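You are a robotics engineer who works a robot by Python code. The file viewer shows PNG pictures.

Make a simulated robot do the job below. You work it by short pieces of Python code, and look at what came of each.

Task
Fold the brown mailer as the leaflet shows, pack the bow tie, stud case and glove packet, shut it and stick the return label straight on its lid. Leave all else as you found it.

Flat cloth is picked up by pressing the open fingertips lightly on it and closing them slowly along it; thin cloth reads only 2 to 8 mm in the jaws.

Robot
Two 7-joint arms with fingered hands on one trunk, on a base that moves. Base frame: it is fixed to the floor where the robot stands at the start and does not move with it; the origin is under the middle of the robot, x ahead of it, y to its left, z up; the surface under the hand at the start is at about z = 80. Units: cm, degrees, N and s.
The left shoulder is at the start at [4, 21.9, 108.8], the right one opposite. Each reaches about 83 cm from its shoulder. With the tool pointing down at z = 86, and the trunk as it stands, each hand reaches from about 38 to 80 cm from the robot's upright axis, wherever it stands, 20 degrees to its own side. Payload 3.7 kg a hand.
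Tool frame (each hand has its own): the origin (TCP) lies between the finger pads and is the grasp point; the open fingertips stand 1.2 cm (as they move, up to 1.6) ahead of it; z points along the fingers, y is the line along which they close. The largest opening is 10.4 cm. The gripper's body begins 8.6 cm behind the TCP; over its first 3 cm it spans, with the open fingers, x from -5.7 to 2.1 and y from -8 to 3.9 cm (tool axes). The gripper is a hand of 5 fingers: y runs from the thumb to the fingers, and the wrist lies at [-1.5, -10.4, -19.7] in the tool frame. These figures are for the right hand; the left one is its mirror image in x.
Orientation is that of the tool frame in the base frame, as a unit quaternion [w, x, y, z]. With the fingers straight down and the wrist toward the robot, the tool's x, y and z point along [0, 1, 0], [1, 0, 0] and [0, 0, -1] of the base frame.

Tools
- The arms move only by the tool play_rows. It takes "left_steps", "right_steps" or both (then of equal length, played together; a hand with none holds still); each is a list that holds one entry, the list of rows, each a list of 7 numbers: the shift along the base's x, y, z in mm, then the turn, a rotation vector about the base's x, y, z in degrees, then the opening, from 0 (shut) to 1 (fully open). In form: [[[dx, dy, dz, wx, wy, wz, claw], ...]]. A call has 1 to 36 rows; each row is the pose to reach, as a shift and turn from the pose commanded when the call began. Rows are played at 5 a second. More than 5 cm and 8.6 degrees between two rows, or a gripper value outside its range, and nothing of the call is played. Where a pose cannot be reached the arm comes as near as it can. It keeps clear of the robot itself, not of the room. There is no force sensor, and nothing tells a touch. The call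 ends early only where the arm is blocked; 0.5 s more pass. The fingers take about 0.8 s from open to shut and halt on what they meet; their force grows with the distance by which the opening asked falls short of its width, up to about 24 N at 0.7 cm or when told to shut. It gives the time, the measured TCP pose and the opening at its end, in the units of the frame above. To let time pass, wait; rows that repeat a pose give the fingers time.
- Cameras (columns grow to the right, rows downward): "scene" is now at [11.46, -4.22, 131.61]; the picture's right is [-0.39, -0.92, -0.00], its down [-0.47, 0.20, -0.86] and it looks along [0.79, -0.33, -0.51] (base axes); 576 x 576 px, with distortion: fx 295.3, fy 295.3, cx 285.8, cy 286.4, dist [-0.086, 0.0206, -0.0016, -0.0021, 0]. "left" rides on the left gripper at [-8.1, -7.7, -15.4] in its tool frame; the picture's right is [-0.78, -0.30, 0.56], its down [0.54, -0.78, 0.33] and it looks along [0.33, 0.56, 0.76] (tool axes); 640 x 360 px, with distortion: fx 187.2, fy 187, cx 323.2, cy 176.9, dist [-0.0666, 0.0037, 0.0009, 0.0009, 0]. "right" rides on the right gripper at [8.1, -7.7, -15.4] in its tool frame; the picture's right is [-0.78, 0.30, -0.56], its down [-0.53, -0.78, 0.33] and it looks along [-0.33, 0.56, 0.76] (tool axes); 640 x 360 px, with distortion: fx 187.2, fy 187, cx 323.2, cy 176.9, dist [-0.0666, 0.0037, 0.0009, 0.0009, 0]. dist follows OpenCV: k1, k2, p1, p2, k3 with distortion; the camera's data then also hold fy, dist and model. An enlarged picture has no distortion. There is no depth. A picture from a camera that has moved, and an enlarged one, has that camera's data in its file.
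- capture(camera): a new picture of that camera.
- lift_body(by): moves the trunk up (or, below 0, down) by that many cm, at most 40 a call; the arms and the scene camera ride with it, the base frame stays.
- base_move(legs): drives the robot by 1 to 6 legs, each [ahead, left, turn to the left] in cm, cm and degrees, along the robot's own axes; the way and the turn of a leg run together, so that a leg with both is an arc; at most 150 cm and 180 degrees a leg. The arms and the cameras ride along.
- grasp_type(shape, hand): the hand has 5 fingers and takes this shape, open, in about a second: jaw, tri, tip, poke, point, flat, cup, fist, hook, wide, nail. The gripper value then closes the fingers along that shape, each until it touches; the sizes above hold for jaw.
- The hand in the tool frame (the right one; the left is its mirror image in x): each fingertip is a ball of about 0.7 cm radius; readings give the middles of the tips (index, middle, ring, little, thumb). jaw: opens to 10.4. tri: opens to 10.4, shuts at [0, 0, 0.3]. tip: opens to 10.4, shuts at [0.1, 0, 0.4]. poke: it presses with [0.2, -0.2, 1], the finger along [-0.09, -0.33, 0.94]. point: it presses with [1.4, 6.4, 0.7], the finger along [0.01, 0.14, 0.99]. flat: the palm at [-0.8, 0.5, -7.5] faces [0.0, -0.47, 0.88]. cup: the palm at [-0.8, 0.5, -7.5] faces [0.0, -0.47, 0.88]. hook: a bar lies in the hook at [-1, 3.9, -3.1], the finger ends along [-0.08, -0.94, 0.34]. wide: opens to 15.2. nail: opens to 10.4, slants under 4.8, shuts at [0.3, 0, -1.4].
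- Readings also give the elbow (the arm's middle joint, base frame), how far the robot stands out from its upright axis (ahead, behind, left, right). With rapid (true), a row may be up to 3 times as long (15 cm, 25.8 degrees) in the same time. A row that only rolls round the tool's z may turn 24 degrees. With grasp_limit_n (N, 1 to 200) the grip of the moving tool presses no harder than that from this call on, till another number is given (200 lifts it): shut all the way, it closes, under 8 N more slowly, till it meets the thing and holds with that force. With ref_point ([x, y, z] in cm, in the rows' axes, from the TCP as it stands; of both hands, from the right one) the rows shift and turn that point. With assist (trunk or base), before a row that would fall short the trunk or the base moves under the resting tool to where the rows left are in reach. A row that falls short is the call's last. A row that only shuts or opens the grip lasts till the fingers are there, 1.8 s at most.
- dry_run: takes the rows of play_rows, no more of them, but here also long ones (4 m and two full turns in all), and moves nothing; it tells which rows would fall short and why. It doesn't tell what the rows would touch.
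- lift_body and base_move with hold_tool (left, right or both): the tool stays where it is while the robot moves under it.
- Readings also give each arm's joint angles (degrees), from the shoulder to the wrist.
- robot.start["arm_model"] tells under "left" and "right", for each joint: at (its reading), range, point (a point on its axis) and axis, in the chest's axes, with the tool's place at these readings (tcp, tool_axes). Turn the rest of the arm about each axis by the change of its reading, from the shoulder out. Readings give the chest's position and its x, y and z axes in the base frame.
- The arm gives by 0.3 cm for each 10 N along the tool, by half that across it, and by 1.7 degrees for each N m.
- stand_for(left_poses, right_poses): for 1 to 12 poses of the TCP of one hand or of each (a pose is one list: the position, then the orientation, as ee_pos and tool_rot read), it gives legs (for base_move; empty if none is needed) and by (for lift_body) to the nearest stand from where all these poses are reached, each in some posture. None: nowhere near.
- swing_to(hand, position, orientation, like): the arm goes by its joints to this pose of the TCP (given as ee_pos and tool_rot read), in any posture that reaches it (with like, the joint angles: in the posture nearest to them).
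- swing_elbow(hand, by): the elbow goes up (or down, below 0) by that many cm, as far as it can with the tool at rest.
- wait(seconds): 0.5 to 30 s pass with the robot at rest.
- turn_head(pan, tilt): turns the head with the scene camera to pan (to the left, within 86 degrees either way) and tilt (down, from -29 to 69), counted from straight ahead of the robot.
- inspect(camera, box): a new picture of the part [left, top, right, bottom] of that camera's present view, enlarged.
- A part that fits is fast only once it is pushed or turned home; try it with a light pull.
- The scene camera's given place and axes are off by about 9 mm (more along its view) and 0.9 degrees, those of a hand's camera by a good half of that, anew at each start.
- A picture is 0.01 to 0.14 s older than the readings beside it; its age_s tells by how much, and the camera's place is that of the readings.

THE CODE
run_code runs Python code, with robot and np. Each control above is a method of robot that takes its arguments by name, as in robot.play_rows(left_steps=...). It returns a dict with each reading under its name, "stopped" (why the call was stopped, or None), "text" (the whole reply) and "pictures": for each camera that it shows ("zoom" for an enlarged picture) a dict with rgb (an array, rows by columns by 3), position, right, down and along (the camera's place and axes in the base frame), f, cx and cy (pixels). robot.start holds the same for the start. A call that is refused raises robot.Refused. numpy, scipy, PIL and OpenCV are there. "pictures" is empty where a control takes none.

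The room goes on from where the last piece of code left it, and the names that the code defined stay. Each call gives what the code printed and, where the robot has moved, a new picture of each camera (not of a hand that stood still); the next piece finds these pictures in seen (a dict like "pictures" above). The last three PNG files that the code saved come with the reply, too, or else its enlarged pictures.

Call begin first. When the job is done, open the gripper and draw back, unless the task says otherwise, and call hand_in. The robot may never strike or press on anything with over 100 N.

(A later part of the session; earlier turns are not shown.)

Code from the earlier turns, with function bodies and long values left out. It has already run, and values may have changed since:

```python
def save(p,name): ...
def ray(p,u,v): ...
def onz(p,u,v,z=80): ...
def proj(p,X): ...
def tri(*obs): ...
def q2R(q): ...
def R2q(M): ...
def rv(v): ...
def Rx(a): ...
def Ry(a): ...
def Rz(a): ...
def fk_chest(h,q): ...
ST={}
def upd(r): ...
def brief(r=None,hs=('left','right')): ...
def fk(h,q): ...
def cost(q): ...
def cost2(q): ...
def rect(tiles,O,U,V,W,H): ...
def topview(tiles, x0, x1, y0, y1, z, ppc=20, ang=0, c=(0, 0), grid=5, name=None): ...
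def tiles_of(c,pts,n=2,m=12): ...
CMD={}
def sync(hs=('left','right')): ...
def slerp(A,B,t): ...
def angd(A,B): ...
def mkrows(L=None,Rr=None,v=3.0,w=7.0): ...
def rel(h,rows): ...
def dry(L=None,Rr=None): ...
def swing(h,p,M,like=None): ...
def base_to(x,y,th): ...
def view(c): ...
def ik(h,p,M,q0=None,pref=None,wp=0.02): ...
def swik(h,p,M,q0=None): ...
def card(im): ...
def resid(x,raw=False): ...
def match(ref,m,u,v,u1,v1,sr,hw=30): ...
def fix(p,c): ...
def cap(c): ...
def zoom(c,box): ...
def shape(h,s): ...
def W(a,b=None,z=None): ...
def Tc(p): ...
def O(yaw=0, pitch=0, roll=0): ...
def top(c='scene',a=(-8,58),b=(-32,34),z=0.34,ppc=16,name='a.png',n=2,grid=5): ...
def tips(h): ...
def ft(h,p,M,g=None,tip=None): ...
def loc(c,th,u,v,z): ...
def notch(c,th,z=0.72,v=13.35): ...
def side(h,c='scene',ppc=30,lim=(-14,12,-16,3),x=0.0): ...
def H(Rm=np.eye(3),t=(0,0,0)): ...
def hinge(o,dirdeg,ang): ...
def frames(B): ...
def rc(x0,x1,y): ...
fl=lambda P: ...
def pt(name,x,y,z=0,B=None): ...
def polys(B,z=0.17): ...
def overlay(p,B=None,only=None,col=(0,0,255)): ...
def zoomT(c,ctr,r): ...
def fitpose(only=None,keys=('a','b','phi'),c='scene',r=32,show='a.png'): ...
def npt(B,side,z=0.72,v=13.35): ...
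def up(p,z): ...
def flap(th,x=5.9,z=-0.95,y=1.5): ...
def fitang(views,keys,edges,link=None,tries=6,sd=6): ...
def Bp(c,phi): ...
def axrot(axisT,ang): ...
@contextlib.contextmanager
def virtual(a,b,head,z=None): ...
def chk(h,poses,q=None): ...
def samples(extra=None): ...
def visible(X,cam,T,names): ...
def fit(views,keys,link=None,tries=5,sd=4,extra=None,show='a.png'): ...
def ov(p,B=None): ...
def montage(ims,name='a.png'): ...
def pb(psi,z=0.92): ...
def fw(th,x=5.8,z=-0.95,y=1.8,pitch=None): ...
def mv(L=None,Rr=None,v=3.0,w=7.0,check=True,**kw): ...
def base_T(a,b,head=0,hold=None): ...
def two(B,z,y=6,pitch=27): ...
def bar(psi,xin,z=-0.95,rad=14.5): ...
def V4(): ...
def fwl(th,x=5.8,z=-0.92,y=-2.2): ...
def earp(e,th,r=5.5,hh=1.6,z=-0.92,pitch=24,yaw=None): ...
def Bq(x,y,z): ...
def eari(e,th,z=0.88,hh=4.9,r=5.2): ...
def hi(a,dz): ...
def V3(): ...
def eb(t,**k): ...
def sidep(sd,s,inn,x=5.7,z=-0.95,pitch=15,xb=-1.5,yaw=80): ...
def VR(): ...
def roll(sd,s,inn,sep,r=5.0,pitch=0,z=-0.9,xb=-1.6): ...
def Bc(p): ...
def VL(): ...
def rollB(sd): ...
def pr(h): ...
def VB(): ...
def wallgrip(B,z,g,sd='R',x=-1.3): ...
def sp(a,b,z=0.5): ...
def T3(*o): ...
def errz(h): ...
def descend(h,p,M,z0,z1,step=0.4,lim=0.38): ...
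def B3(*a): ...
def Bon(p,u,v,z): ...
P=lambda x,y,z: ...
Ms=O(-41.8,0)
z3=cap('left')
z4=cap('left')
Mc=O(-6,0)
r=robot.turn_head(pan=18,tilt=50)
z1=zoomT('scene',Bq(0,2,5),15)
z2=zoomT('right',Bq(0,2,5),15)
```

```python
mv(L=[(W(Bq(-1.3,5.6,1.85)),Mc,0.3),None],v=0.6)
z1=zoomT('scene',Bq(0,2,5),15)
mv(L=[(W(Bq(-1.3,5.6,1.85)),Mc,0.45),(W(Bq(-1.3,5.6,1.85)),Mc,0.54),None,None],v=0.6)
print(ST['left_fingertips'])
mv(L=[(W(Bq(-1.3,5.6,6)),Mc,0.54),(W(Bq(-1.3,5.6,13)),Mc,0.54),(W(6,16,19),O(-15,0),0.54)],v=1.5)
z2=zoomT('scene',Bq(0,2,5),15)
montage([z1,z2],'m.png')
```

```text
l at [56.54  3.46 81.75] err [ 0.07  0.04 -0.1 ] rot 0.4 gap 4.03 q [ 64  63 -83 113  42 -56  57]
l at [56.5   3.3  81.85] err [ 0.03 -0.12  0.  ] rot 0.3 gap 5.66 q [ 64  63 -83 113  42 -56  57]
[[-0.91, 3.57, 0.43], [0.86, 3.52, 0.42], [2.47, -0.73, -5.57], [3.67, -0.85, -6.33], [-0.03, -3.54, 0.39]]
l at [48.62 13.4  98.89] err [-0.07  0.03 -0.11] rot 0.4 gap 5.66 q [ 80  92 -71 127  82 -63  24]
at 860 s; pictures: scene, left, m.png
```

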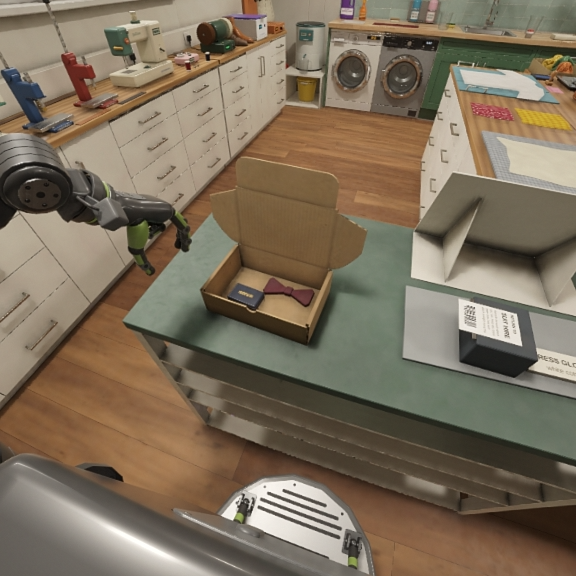

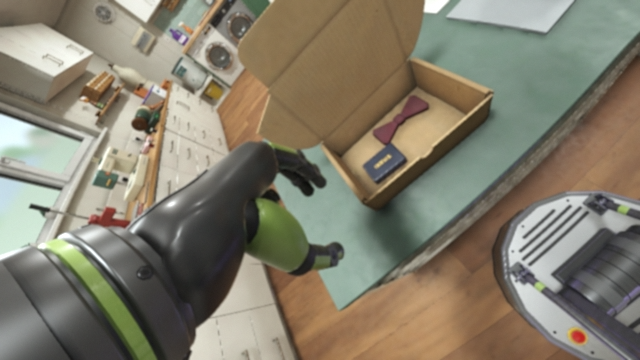

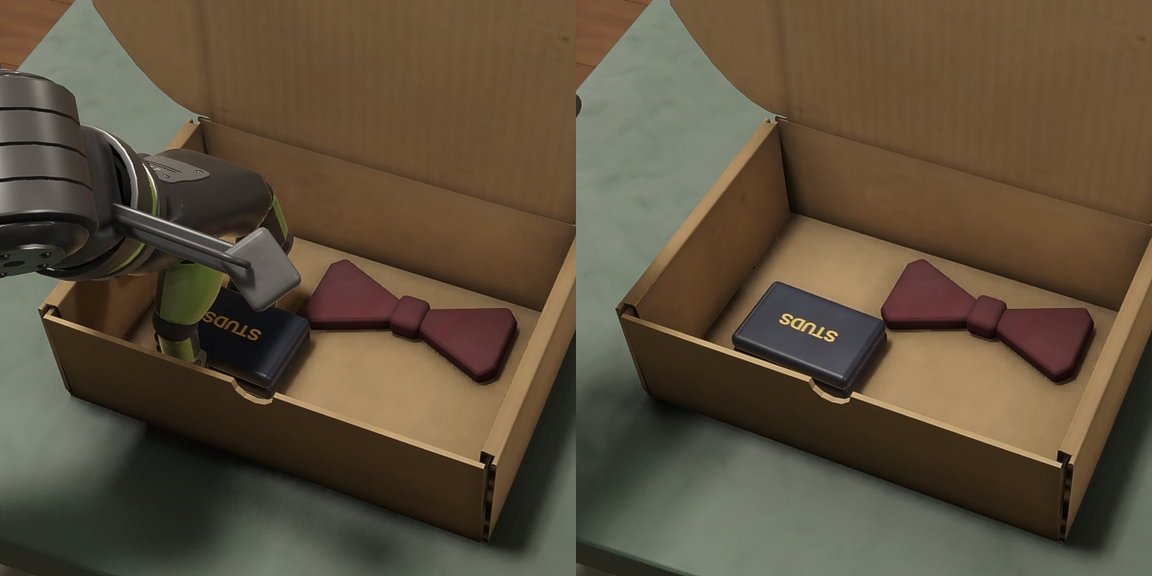

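```python
cs=[Bon(z2,uv[0]-576,uv[1],2.75) for uv in [(775,281),(732,337),(847,379),(887,319)]]
print(cs); c=np.mean(cs,0); print(c)
shape('left','poke')
def PL(x,y,z,p=0,yaw=-28): return ft('left',Bq(x,y,z),O(yaw,p))
yr=c[1]-3.5
dy=6.2-c[1]
mv(L=[PL(c[0],yr-1.8,13,-6),PL(c[0],yr-1.8,4,-6),PL(c[0],yr-1.8,1.0,-6)],v=2.0)
print(ST['left_fingertips'][0], Bc(Tc(tips('left')[0])) if False else tips('left')[0])
z1=zoomT('scene',Bq(0,2,5),15)
montage([z1,cap('left')],'m.png')
```

```text
[array([0.31, 8.01, 2.75]), array([-4.09,  8.23,  2.75]), array([-4.27,  1.32,  2.75]), array([0.19, 1.11, 2.75])]
[-1.96  4.67  2.75]
left poke 0.0 [[-0.27, -0.63, 0.05], [0.91, -0.46, -4.09], [2.49, -0.7, -4.98], [3.79, -0.9, -5.66], [-1.68, 0.44, -3.65]]
l at [54.85 -2.35 81.36] err [ 0.13 -0.06  0.08] rot 0.4 gap 0.0 q [ 68  55 -84 109  58 -55  32]
[-0.43, -0.86, -0.12] [13.27  1.26  1.57]
at 866 s; pictures: scene, left, m.png
```

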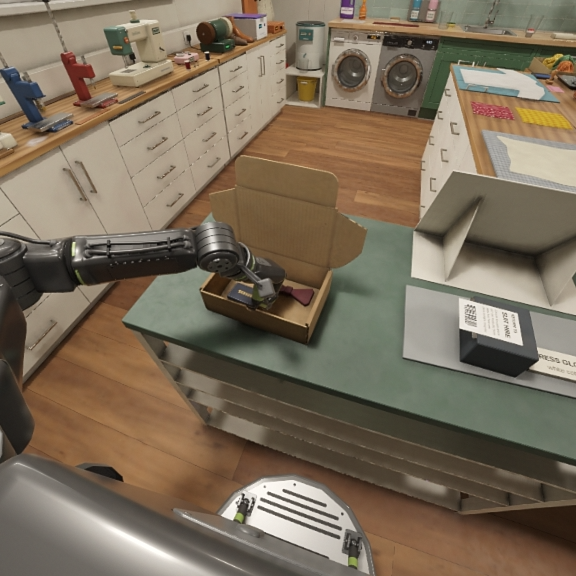

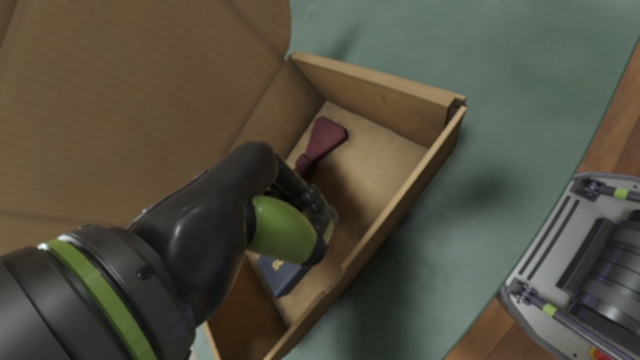

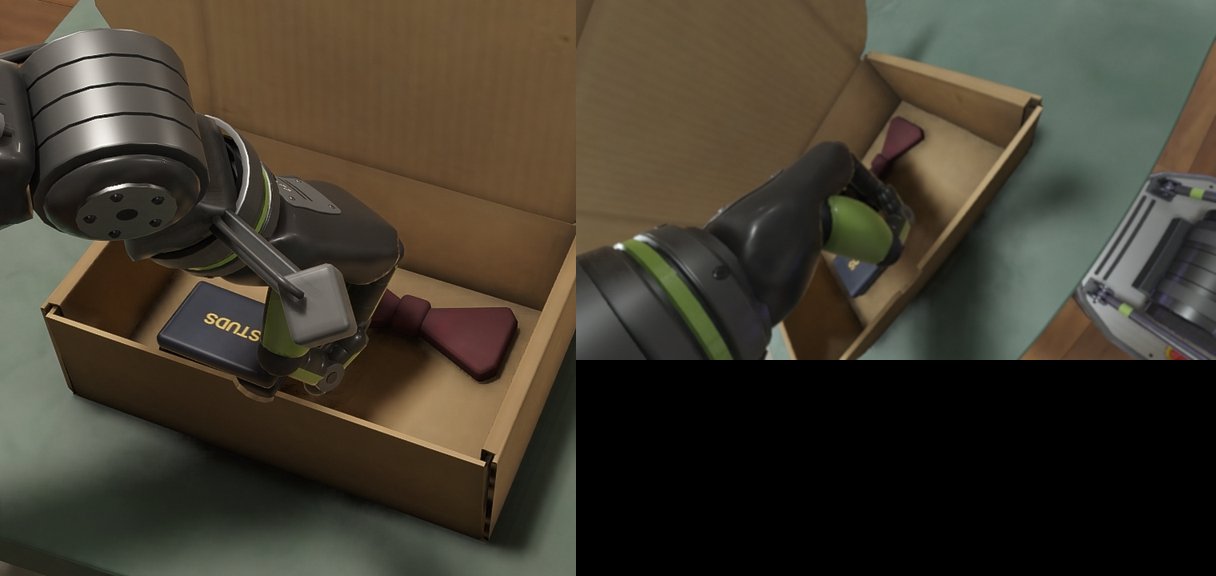

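```python
tv=np.array(ST['left_fingertips'][0])
def PL(x,y,z,p=0,yaw=-28): return ft('left',Bq(x,y,z),O(yaw,p),tip=tv)
mv(L=[PL(-1.96,-0.3,1.45,-6),PL(-1.96,2.0,1.45,-6),None],v=0.5)
print(Bc(tips('left')[0]).round(2))
mv(L=[PL(-2.0,1.0,1.6,-6),PL(-2.3,1.0,5.5,-12),PL(-5.4,6.1,5.5,-24),PL(-5.5,6.1,1.5,-24)],v=1.2)
print(Bc(tips('left')[0]).round(2),ST['left_fingertips'][0])
z1=zoomT('scene',Bq(0,2,5),15)
montage([z1,cap('left')],'m.png')
```

```text
l at [56.08 -0.12 81.29] err [0.04 0.   0.05] rot 0.4 gap 0.0 q [ 68  57 -84 106  62 -53  26]
[-1.89  2.04  1.41]
l at [53.46  4.49 81.44] err [ 0.15 -0.18  0.4 ] rot 0.9 gap 0.0 q [ 71  56 -85 100  74 -68  17]
[-5.35  6.02  1.83] [-0.39, -0.89, -0.05]
at 871 s; pictures: scene, left, m.png
```

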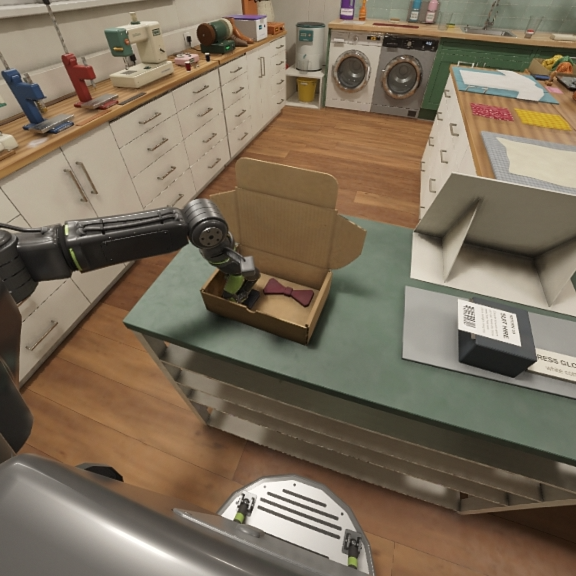

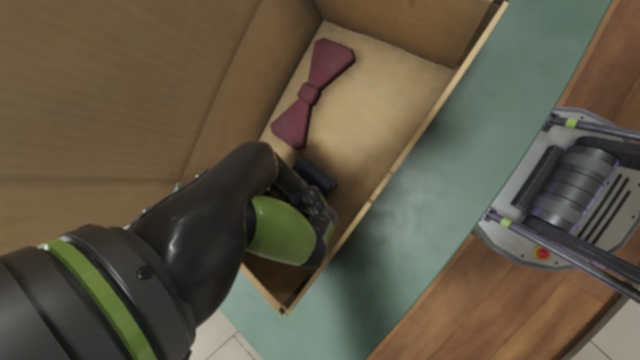

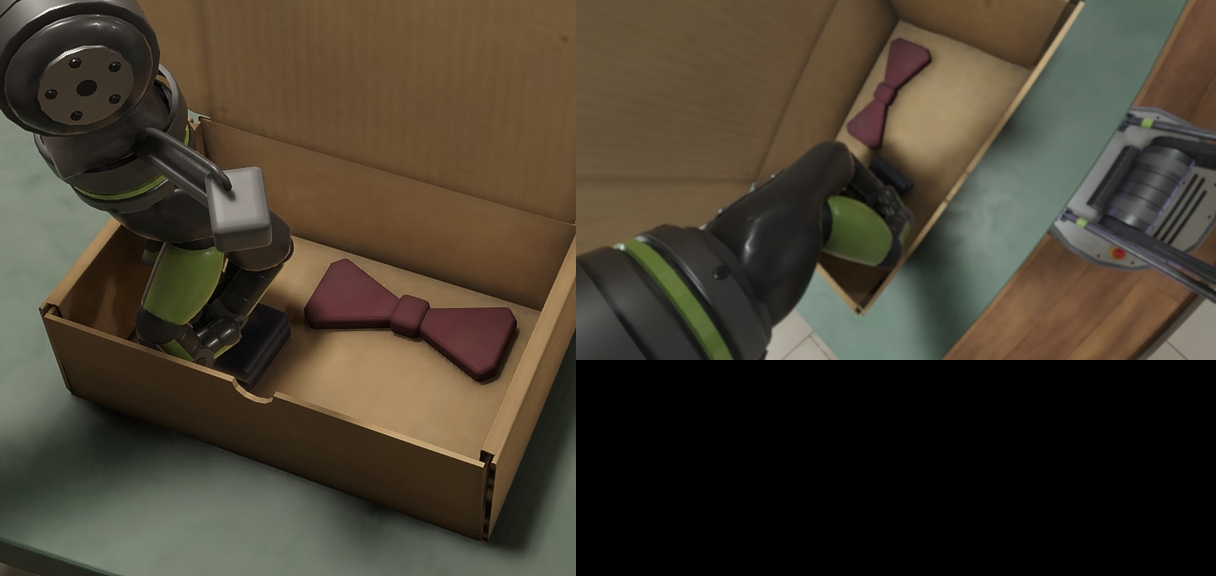

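```python
mv(L=[PL(-5.2,6.1,2.3,-21),PL(-4.2,6.1,2.1,-14),PL(-2.5,6.1,1.8,-4),PL(-1,6.1,1.7,0)],v=0.5,w=3)
print(Bc(tips('left')[0]).round(2),ST['left_fingertips'][0])
z1=zoomT('scene',Bq(0,2,5),15)
montage([z1,cap('left')],'m.png')
```

```text
l at [57.85  3.77 81.52] err [ 0.03  0.08 -0.06] rot 0.4 gap 0.0 q [ 63  63 -81 104  64 -43  18]
[-0.12  6.08  1.2 ] [-0.17, -0.03, 0.32]
at 874 s; pictures: scene, left, m.png
```

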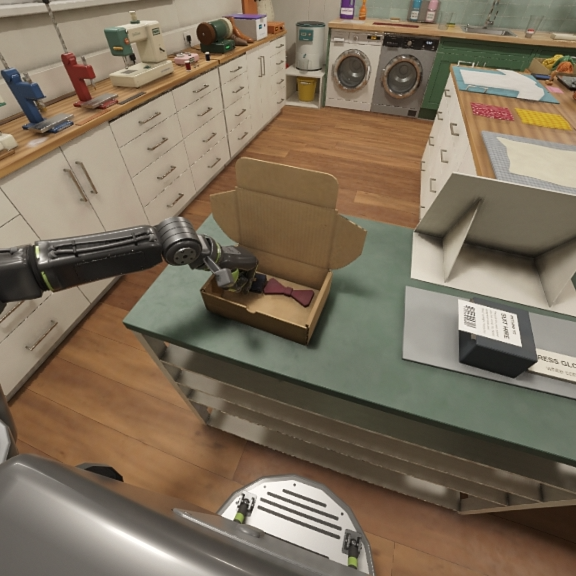

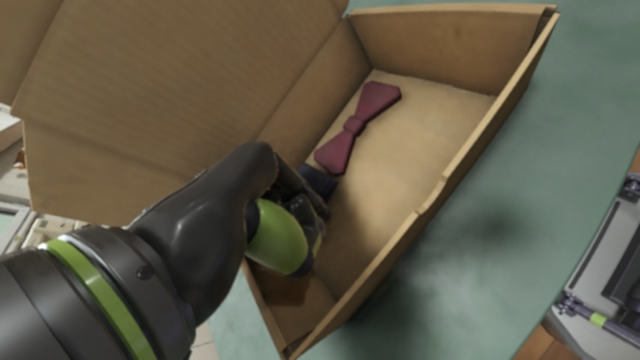

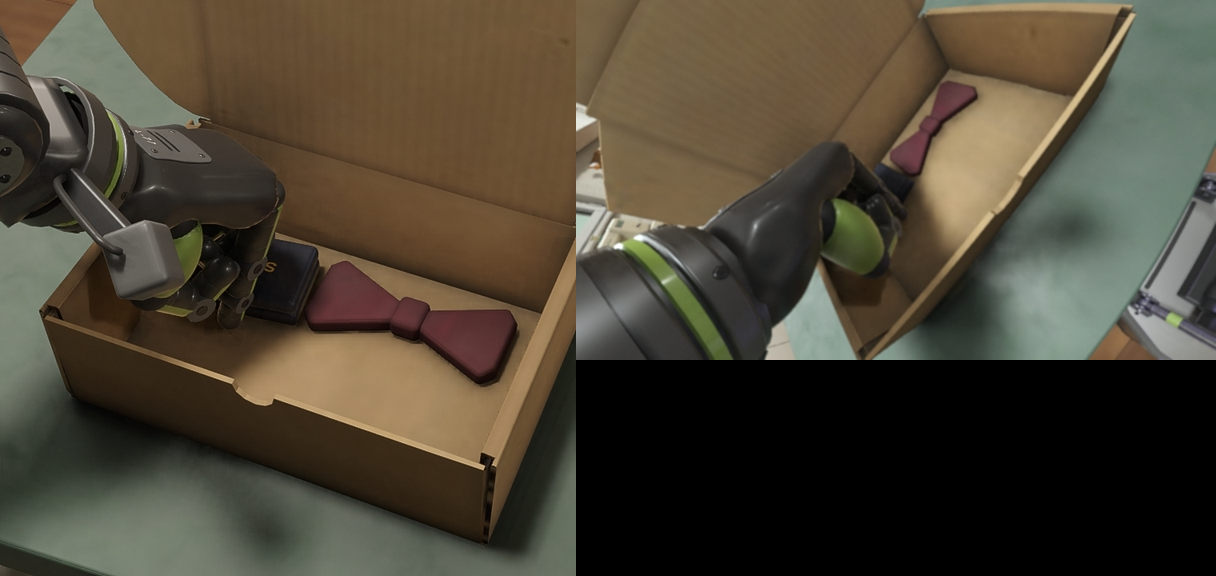

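```python
tv=np.array(ST['left_fingertips'][0])
mv(L=[PL(1.35,6.0,1.4,3),None],v=0.4,w=3)
print(Bc(tips('left')[0]).round(2),ST['left_fingertips'][0])
mv(L=[PL(0.2,5.6,1.5,3),PL(-0.8,4,4.5,3),PL(-0.6,-3.6,4.5,3,-18),PL(0.2,-3.6,1.35,3,-18)],v=1.2)
tv=np.array(ST['left_fingertips'][0])
mv(L=[PL(2.6,-3.6,1.35,5,-18),None],v=0.4,w=3)
print(Bc(tips('left')[0]).round(2),ST['left_fingertips'][0])
mv(L=[PL(1.0,-3.6,1.6,3,-18),PL(0,-2,12,0,-18),ft('left',(5,20,21),O(-15,0))],v=2)
z1=zoomT('scene',Bq(0,0,5),16)
montage([z1],'m.png')
```

```text
l at [59.23  3.37 81.81] err [-0.03 -0.04  0.09] rot 0.3 gap 0.0 q [ 66  63 -83 103  63 -39  19]
[1.16 5.82 1.64] [-0.36, -0.12, 0.16]
l at [56.21 -5.83 81.69] err [ 0.03 -0.08  0.02] rot 0.2 gap 0.0 q [ 62  52 -81 112  38 -56  53]
l at [58.67 -6.17 81.69] err [ 0.08 -0.03  0.04] rot 0.1 gap 0.0 q [ 62  50 -80 108  38 -54  51]
[ 2.69 -3.62  1.39] [-0.28, -0.05, 0.3]
l at [ 48.21  17.77 101.47] err [-0.08 -0.    0.19] rot 0.3 gap 0.0 q [ 77  97 -63 122  91 -64  12]
at 885 s; pictures: scene, left, m.png
```

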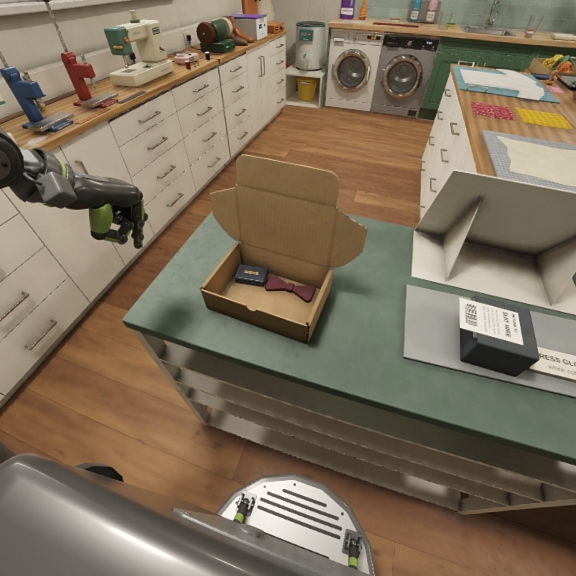

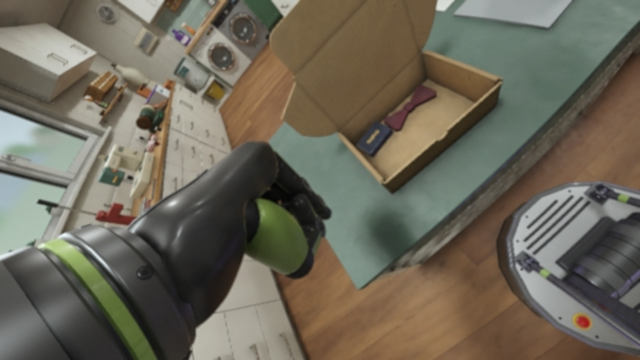

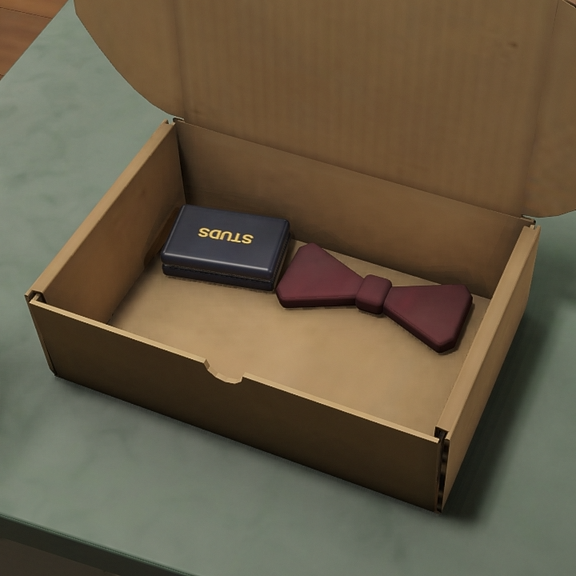

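```python
for uv in [(186,206),(162,252),(272,267),(289,220),(308,244),(279,294),(467,287),(446,347)]:
    print(uv,Bon(z1,*uv,2.75 if uv[0]<290 and uv[1]<280 else 1.8))
shape('right','tri')
r=robot.turn_head(pan=-38,tilt=50); upd(r)
z2=zoomT('scene',(17.75,-60.85,1.6),12)
Mg=O(0,0)
mv(Rr=[(W(12,-61,18),O(8,0),0.72),(W(17.75,-62.3,10),Mg,0.72)],v=2.5)
z3=zoomT('right',(17.75,-59,1.6),11)
montage([z2,z3],'m.png')
```

```text
(186, 206) [5.52 9.83 2.75]
(162, 252) [1.48 9.33 2.75]
(272, 267) [2.9  2.64 2.75]
(289, 220) [6.87 3.33 2.75]
(308, 244) [6.25 1.8  1.8 ]
(279, 294) [1.85 1.74 1.8 ]
(467, 287) [ 6.65 -8.47  1.8 ]
(446, 347) [ 1.86 -8.82  1.8 ]
right tri 9.58 [[0.6, 5.26, 0.54], [-0.8, 5.2, 0.5], [-2.43, -0.68, -5.55], [-3.62, -0.98, -6.25], [0.05, -5.74, 0.21]]
r at [ 49.91 -65.7   90.01] err [0.07 0.09 0.01] rot 0.3 gap 7.67 q [ 76  79 -81  97  73 -51  24]
at 890 s; pictures: scene, right, m.png
```

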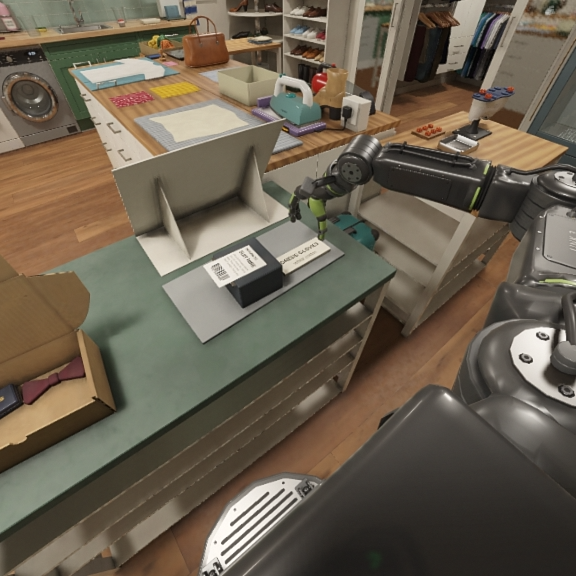

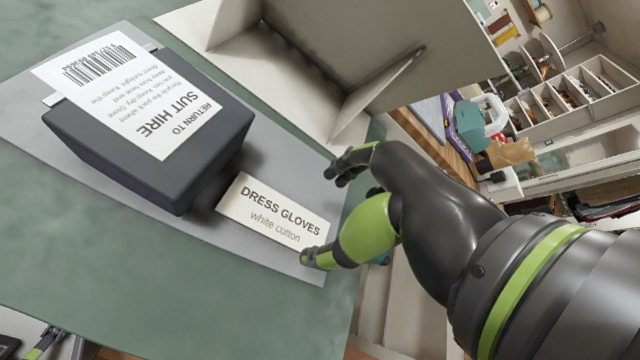

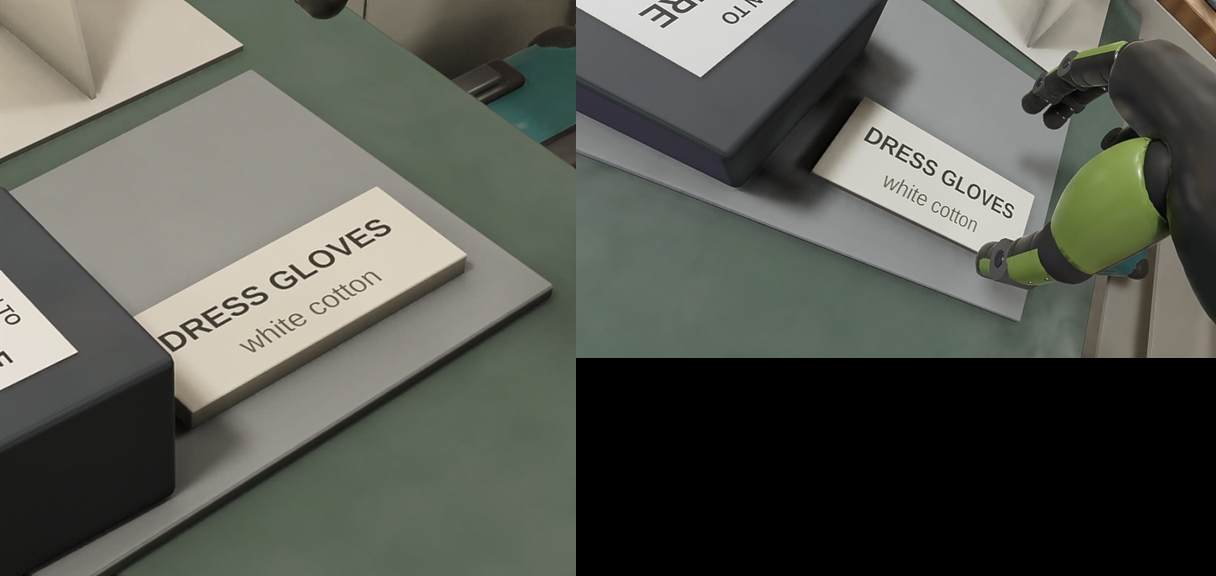

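```python
print(T3((z2,377,186),(z3,1034-576,195)), T3((z2,193,414),(z3,811-576,172)))
for uv in [(377,186),(467,257),(193,414)]: print(Tc(onz(z2,*uv,W(0,0,1.65)[2])).round(2))
for uv in [(864,97),(1034,195),(811,172)]: print(Tc(onz(z3,uv[0]-576,uv[1],W(0,0,1.65)[2])).round(2))
```

```text
(array([ 20.63, -68.33,   1.72]), [0.01, 0.01]) (array([ 14.57, -53.37,   1.72]), [0.03, 0.03])
[ 20.7  -68.38   1.65]
[ 14.82 -68.33   1.65]
[ 14.65 -53.4    1.65]
[ 20.35 -53.3    1.65]
[ 20.66 -68.39   1.65]
[ 14.56 -53.39   1.65]
at 890 s; pictures: none, as the robot has not moved
```

```python
Mg=O(0.8,0)
pg=(17.65,-62.2)
mv(Rr=[(W(*pg,4),Mg,0.72)],v=1.5)
mv(Rr=[(W(*pg,1.8),Mg,0.72),None],v=0.5)
print(tips('right').round(2))
mv(Rr=[(W(*pg,1.8),Mg,0.4),None,None,None,None],grasp_limit_n=10)
print(ST['right_finger_gap'],ST['right_fingertips'])
mv(Rr=[(W(pg[0],pg[1]-0.3,4.5),Mg,0.4)],v=0.7)
print(ST['right_finger_gap'],ST['right_fingertips'])
z2=zoomT('scene',(17.75,-60.85,3),12)
montage([z2],'m.png')
```

```text
r at [ 49.69 -65.64  84.06] err [-0.07  0.04  0.06] rot 0.5 gap 7.67 q [ 69  77 -84  94  69 -42  26]
r at [ 49.7  -65.54  81.99] err [-0.06  0.14  0.19] rot 0.4 gap 7.68 q [ 67  76 -84  93  67 -39  27]
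[[ 21.93 -61.1    1.63]
 [ 22.09 -62.93   1.65]
 [ 16.93 -64.53   7.53]
 [ 16.79 -65.73   8.14]
 [ 12.96 -62.09   1.66]]
r at [ 49.7  -65.49  81.97] err [-0.06  0.19  0.17] rot 0.3 gap 5.15 q [ 67  76 -84  93  67 -39  27]
5.15 [[0.86, 3.09, 0.39], [-0.95, 3.05, 0.41], [-2.49, -0.79, -6.28], [-3.66, -0.71, -6.83], [-0.01, -3.59, 0.35]]
r at [ 49.78 -65.78  84.58] err [0.06 0.2  0.08] rot 0.4 gap 5.11 q [ 69  77 -82  94  70 -43  25]
5.11 [[0.86, 3.09, 0.39], [-0.95, 3.05, 0.41], [-2.52, -0.41, -6.59], [-3.66, -0.5, -7.02], [-0.04, -3.67, 0.33]]
at 896 s; pictures: scene, right, m.png
```

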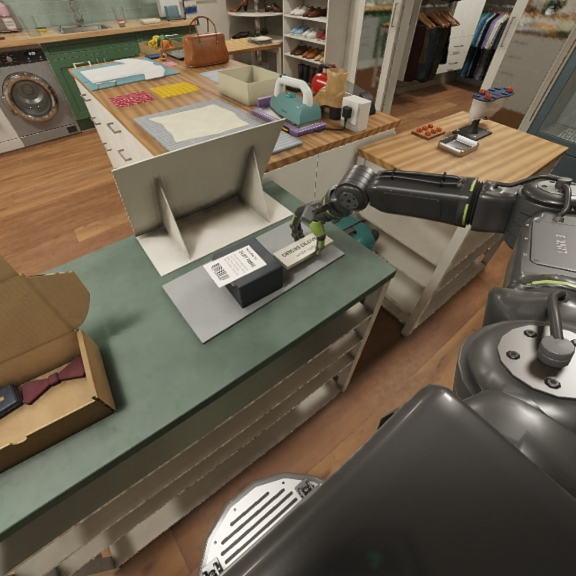

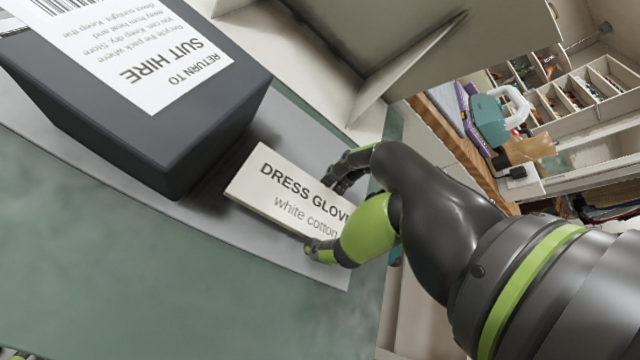

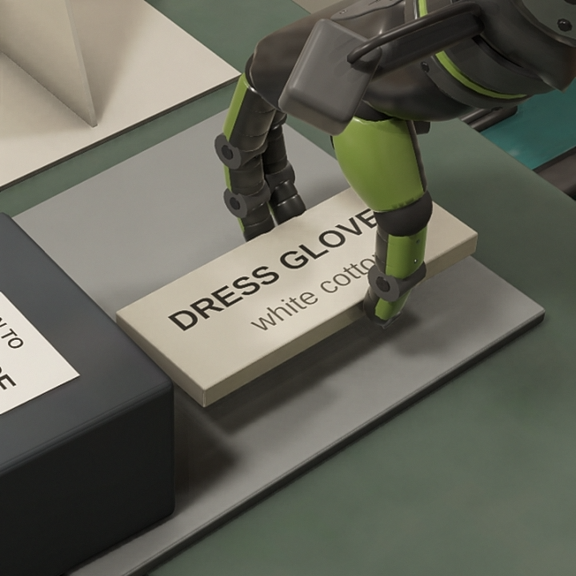

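```python
Mb=O(-3.5,0)
mv(Rr=[(W(17,-63,10),Mg,0.4),(W(14,-62,16),O(4,0),0.4),(W(11,-42,17),O(8,0),0.4),(W(10,-20,16),O(4,0),0.4),(W(Bq(-1.1,-3.0,13)),Mb,0.4),(W(Bq(-1.1,-3.0,9.5)),Mb,0.4)],v=2.0)
r=robot.turn_head(pan=14,tilt=50); upd(r)
print(ST['right_finger_gap'],ST['right_fingertips'])
z1=zoomT('scene',Bq(0,0,6),16); z2=zoomT('left',Bq(0,0,6),16); z3=cap('right')
montage([z1,z2,z3],'m.png')
```

```text
r at [54.99 -4.91 89.49] err [ 0.05  0.14 -0.01] rot 0.5 gap 5.07 q [ 83 -12 -91  76  47 -90  92]
5.11 [[0.86, 3.09, 0.39], [-0.83, 3.13, 0.37], [-2.52, -0.41, -6.59], [-3.66, -0.5, -7.02], [-0.04, -3.67, 0.33]]
at 907 s; pictures: scene, right, m.png
```

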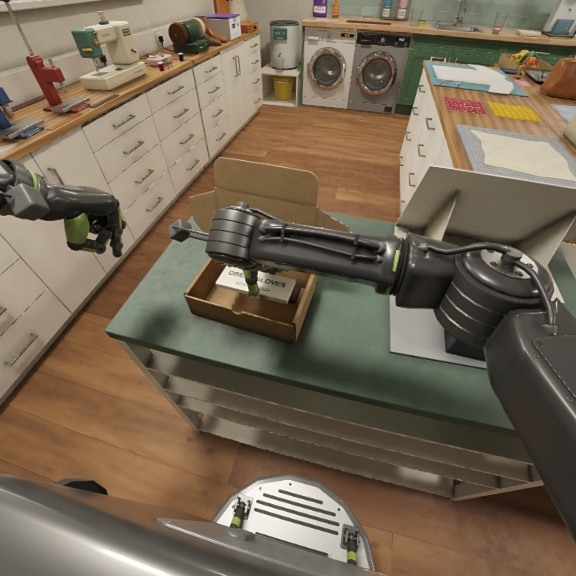

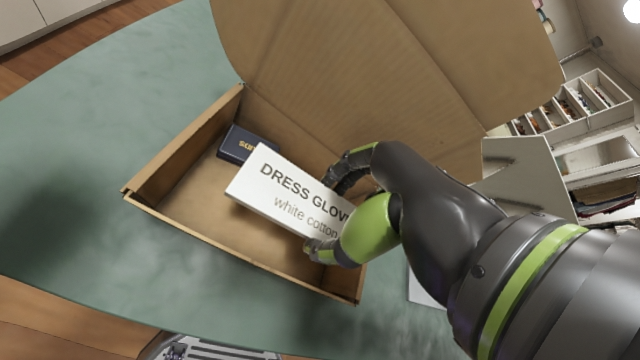

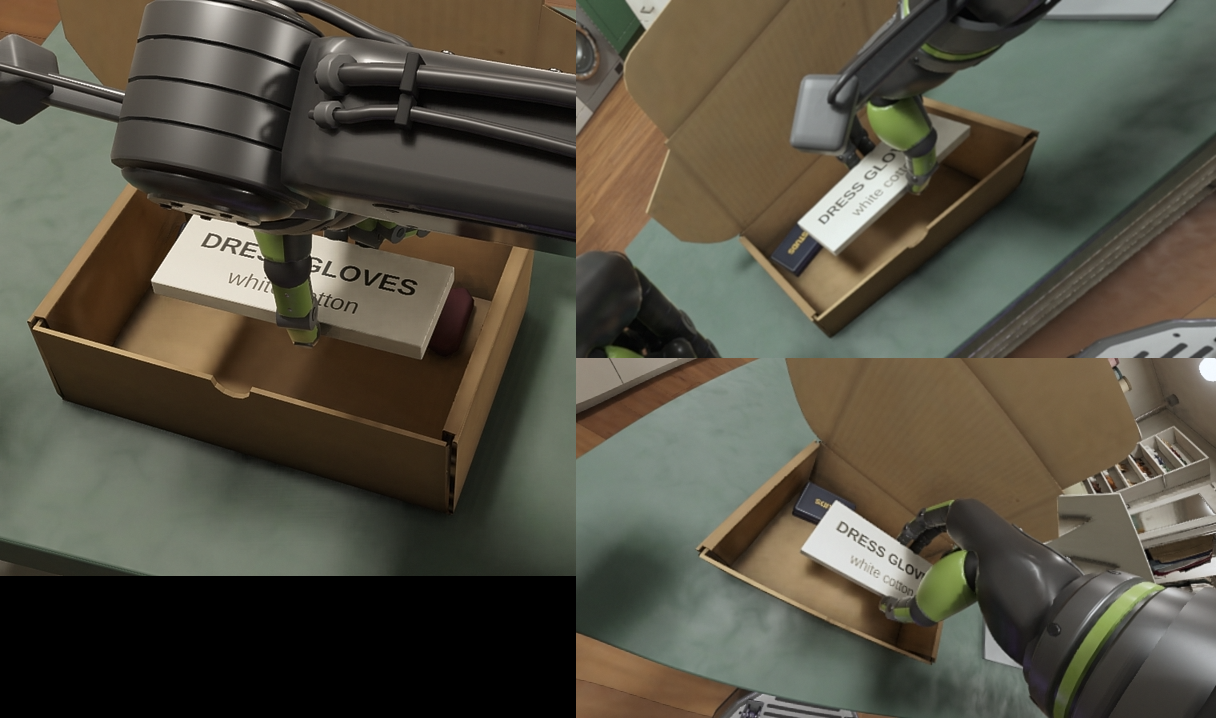

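```python
print(B3((z1,151,281),(z2,834-576,250)),B3((z1,423,346),(z2,971-576,124)),B3((z2,798-576,222),(z3,834-576,502-358)))
mv(Rr=[(W(Bq(-1.3,-3.0,4.6)),Mb,0.4),None],v=1.0)
z1=zoomT('scene',Bq(0,0,4),16); z2=zoomT('left',Bq(0,0,4),16); z3=cap('right')
montage([z1,z2,z3],'m.png')
```

```text
(array([-4.39,  5.89,  9.43]), array([0.06, 0.06])) (array([-4.17, -9.07,  9.64]), array([0.01, 0.01])) (array([0.89, 6.04, 9.85]), array([0.06, 0.06]))
r at [54.92 -4.82 84.6 ] err [0.17 0.19 0.  ] rot 0.5 gap 5.11 q [ 76 -12 -92  74  40 -88  92]
at 909 s; pictures: scene, right, m.png
```

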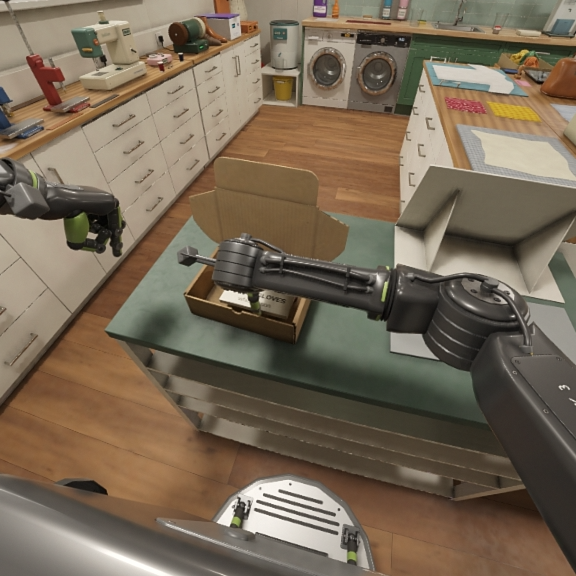

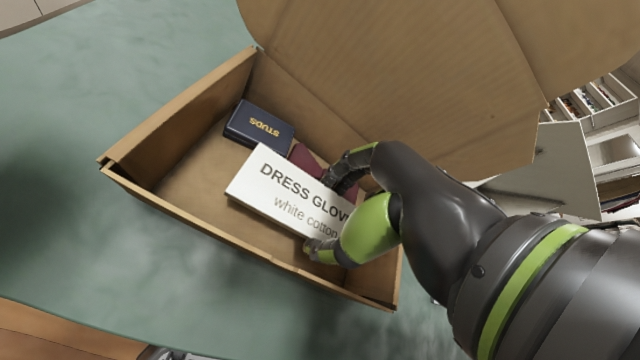

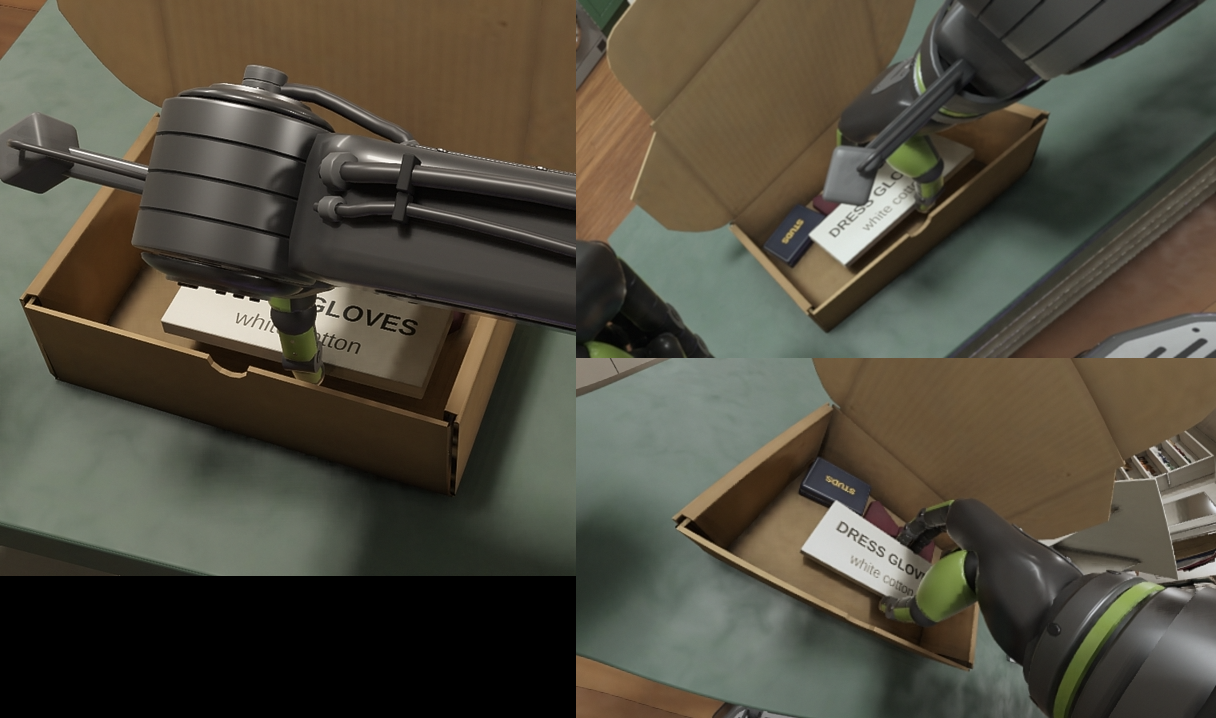

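```python
pb=lambda z,g:(W(Bq(-1.3,-2.9,z)),Mb,g)
mv(Rr=[pb(1.9,0.4),None],v=0.5)
mv(Rr=[pb(1.9,0.55),pb(1.9,0.64),None,None],v=0.5)
print(ST['right_fingertips'])
mv(Rr=[pb(4.5,0.64)],v=0.7)
z3=cap('right')
mv(Rr=[pb(13,0.64),(W(8,-24,19),O(10,0),0.64)],v=2)
z1=zoomT('scene',Bq(0,0,4),16); z2=zoomT('left',Bq(0,0,4),16)
montage([z1,z2,z3],'m.png')
```

```text
r at [54.84 -4.75 81.85] err [ 0.07  0.16 -0.05] rot 0.5 gap 5.11 q [ 73 -13 -94  72  38 -85  93]
r at [54.84 -4.77 81.9 ] err [0.07 0.14 0.  ] rot 0.5 gap 6.66 q [ 73 -13 -94  72  38 -86  93]
[[0.85, 4.04, 0.4], [-0.79, 4.05, 0.38], [-2.44, -0.64, -5.55], [-3.51, -0.83, -6.21], [-0.01, -4.15, 0.29]]
r at [54.76 -4.88 84.4 ] err [-0.01  0.03 -0.1 ] rot 0.4 gap 6.63 q [ 75 -12 -92  74  39 -88  92]
r at [ 45.34 -26.47  98.97] err [ 0.03  0.06 -0.03] rot 0.1 gap 6.63 q [ 88  34 -78 128  58 -94  80]
at 917 s; pictures: scene, right, m.png
```

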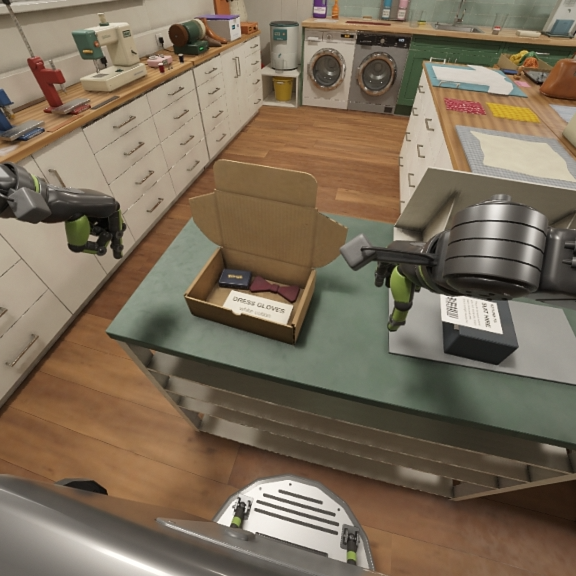

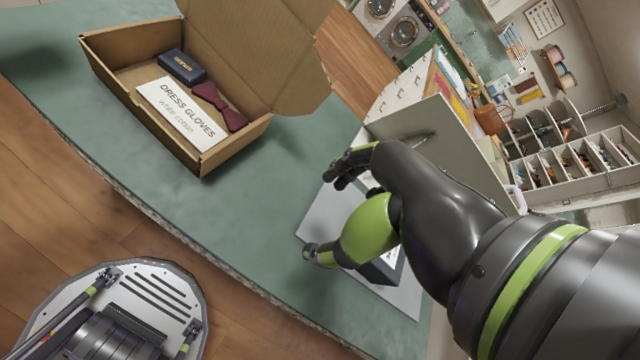

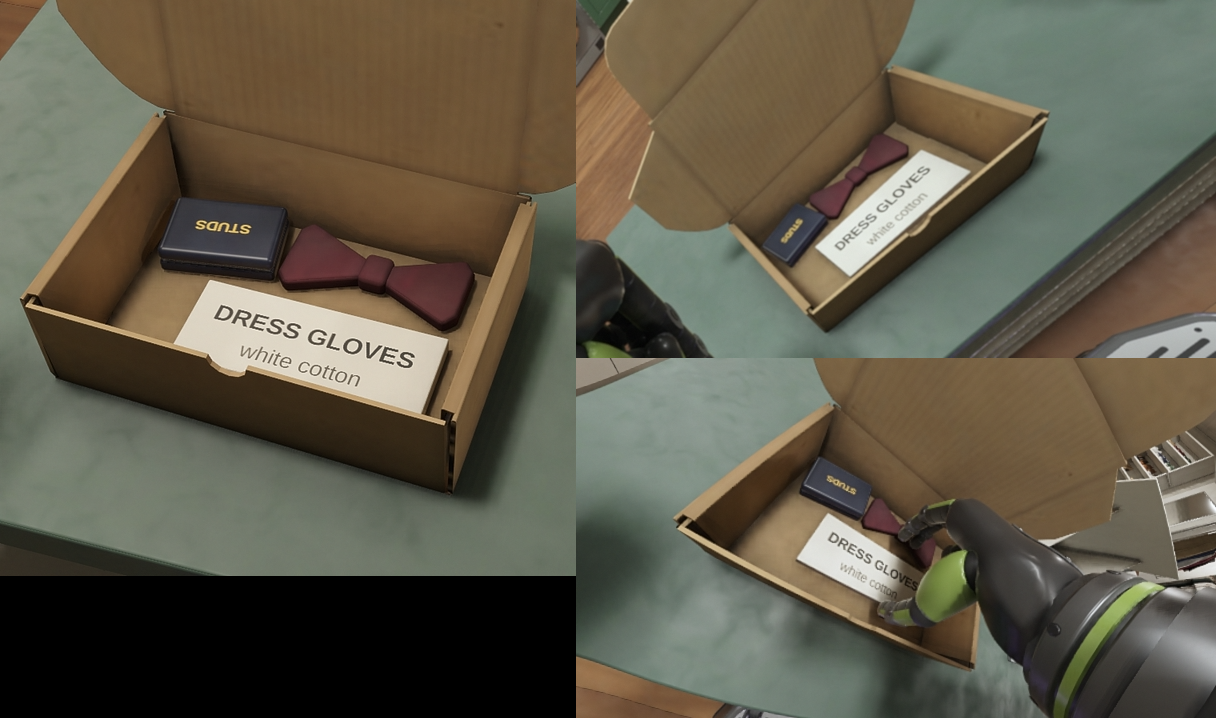

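```python
mv(Rr=[(W(3,-42,24),O(25,15),0.64)],L=[ft('left',(3,6,23),O(-25,15))],v=3)
base_T(-33.4,0.5,0)
r=robot.turn_head(pan=0,tilt=42); upd(r)
print(ST['robot x, y, heading'],ST['chest position'])
print({h:Tc(CMD[h][0]).round(1) for h in CMD})
z1=zoomT('scene',Bq(4,0,13),22); z2=zoomT('left',Bq(6,0,12),22); z3=zoomT('right',Bq(6,0,12),22)
montage([z1,z2,z3],'m.png')
```

```text
DRY: right hand would fall short: row 5, 6, 7 (row 5: joint 4 at its end (1 is at the shoulder); short by 2.4 cm and 3.0 degrees; the last pose is in reach with the trunk moved by -5.0 cm; with assist the robot looks for a place from which the rows are in reach)
left fingertips at the last pose, as now bent (base frame): [[44.3, 3.9, 103.0], [43.6, 5.8, 107.7], [44.0, 7.4, 108.4], [44.4, 8.6, 109.0], [43.0, 4.4, 107.1]]
right fingertips at the last pose, as now bent (base frame): [[41.4, -41.6, 104.6], [41.9, -43.2, 104.6], [36.6, -46.6, 109.2], [36.7, -47.7, 109.8], [34.2, -44.8, 102.7]]
Traceback (most recent call last):
  File "code129", line 1, in <module>
    mv(Rr=[(W(3,-42,24),O(25,15),0.64)],L=[ft('left',(3,6,23),O(-25,15))],v=3)
    ~~^^^^^^^^^^^^^^^^^^^^^^^^^^^^^^^^^^^^^^^^^^^^^^^^^^^^^^^^^^^^^^^^^^^^^^^^
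  File "code57", line 6, in mv
    if 'every row is in reach' not in r['text']: print('DRY:',r['text'][:700]);raise RuntimeError('not in reach, nothing moved')
                                                                               ^^^^^^^^^^^^^^^^^^^^^^^^^^^^^^^^^^^^^^^^^^^^^^^^^
RuntimeError: not in reach, nothing moved
at 917 s; pictures: scene
```

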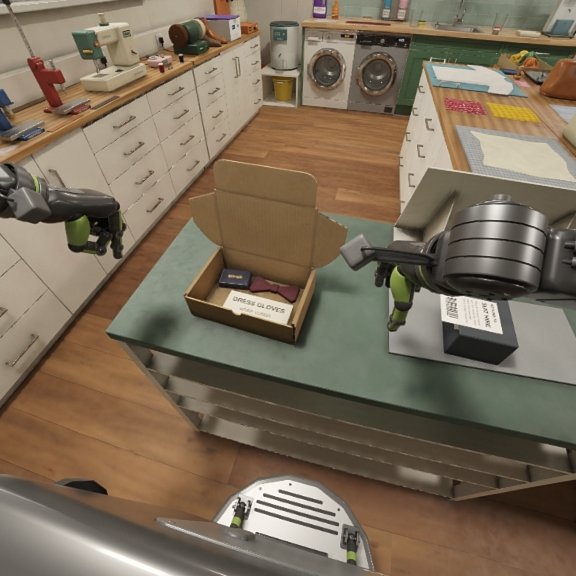

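```python
mv(Rr=[(W(10,-42,23),O(25,10),0.64)],L=[ft('left',(9,12,22),O(-25,10))],v=3)
base_T(-33.4,0.5,0)
r=robot.turn_head(pan=0,tilt=42); upd(r)
print(ST['robot x, y, heading'],ST['chest position'])
print({h:Tc(CMD[h][0]).round(1) for h in CMD})
z1=zoomT('scene',Bq(4,0,13),22); z2=zoomT('left',Bq(6,0,12),22); z3=zoomT('right',Bq(6,0,12),22)
montage([z1,z2,z3],'m.png')
```

```text
l at [ 51.21   9.36 102.33] err [0.01 0.04 0.06] rot 0.4 gap 0.0 q [ 82  89 -71 126  86 -54  15]
r at [ 44.9  -44.56 103.03] err [0.02 0.08 0.03] rot 0.4 gap 6.63 q [ 82  78 -67 131  75 -62  32]
base None [-33.31   0.43] 0.3
[7.66, 3.2, -7.4] [7.66, 3.25, 114.45]
{'left': array([ 8.9, 31.2, 22.2]), 'right': array([  9.9, -23.1,  23.1])}
at 923 s; pictures: scene, right, left, m.png
```

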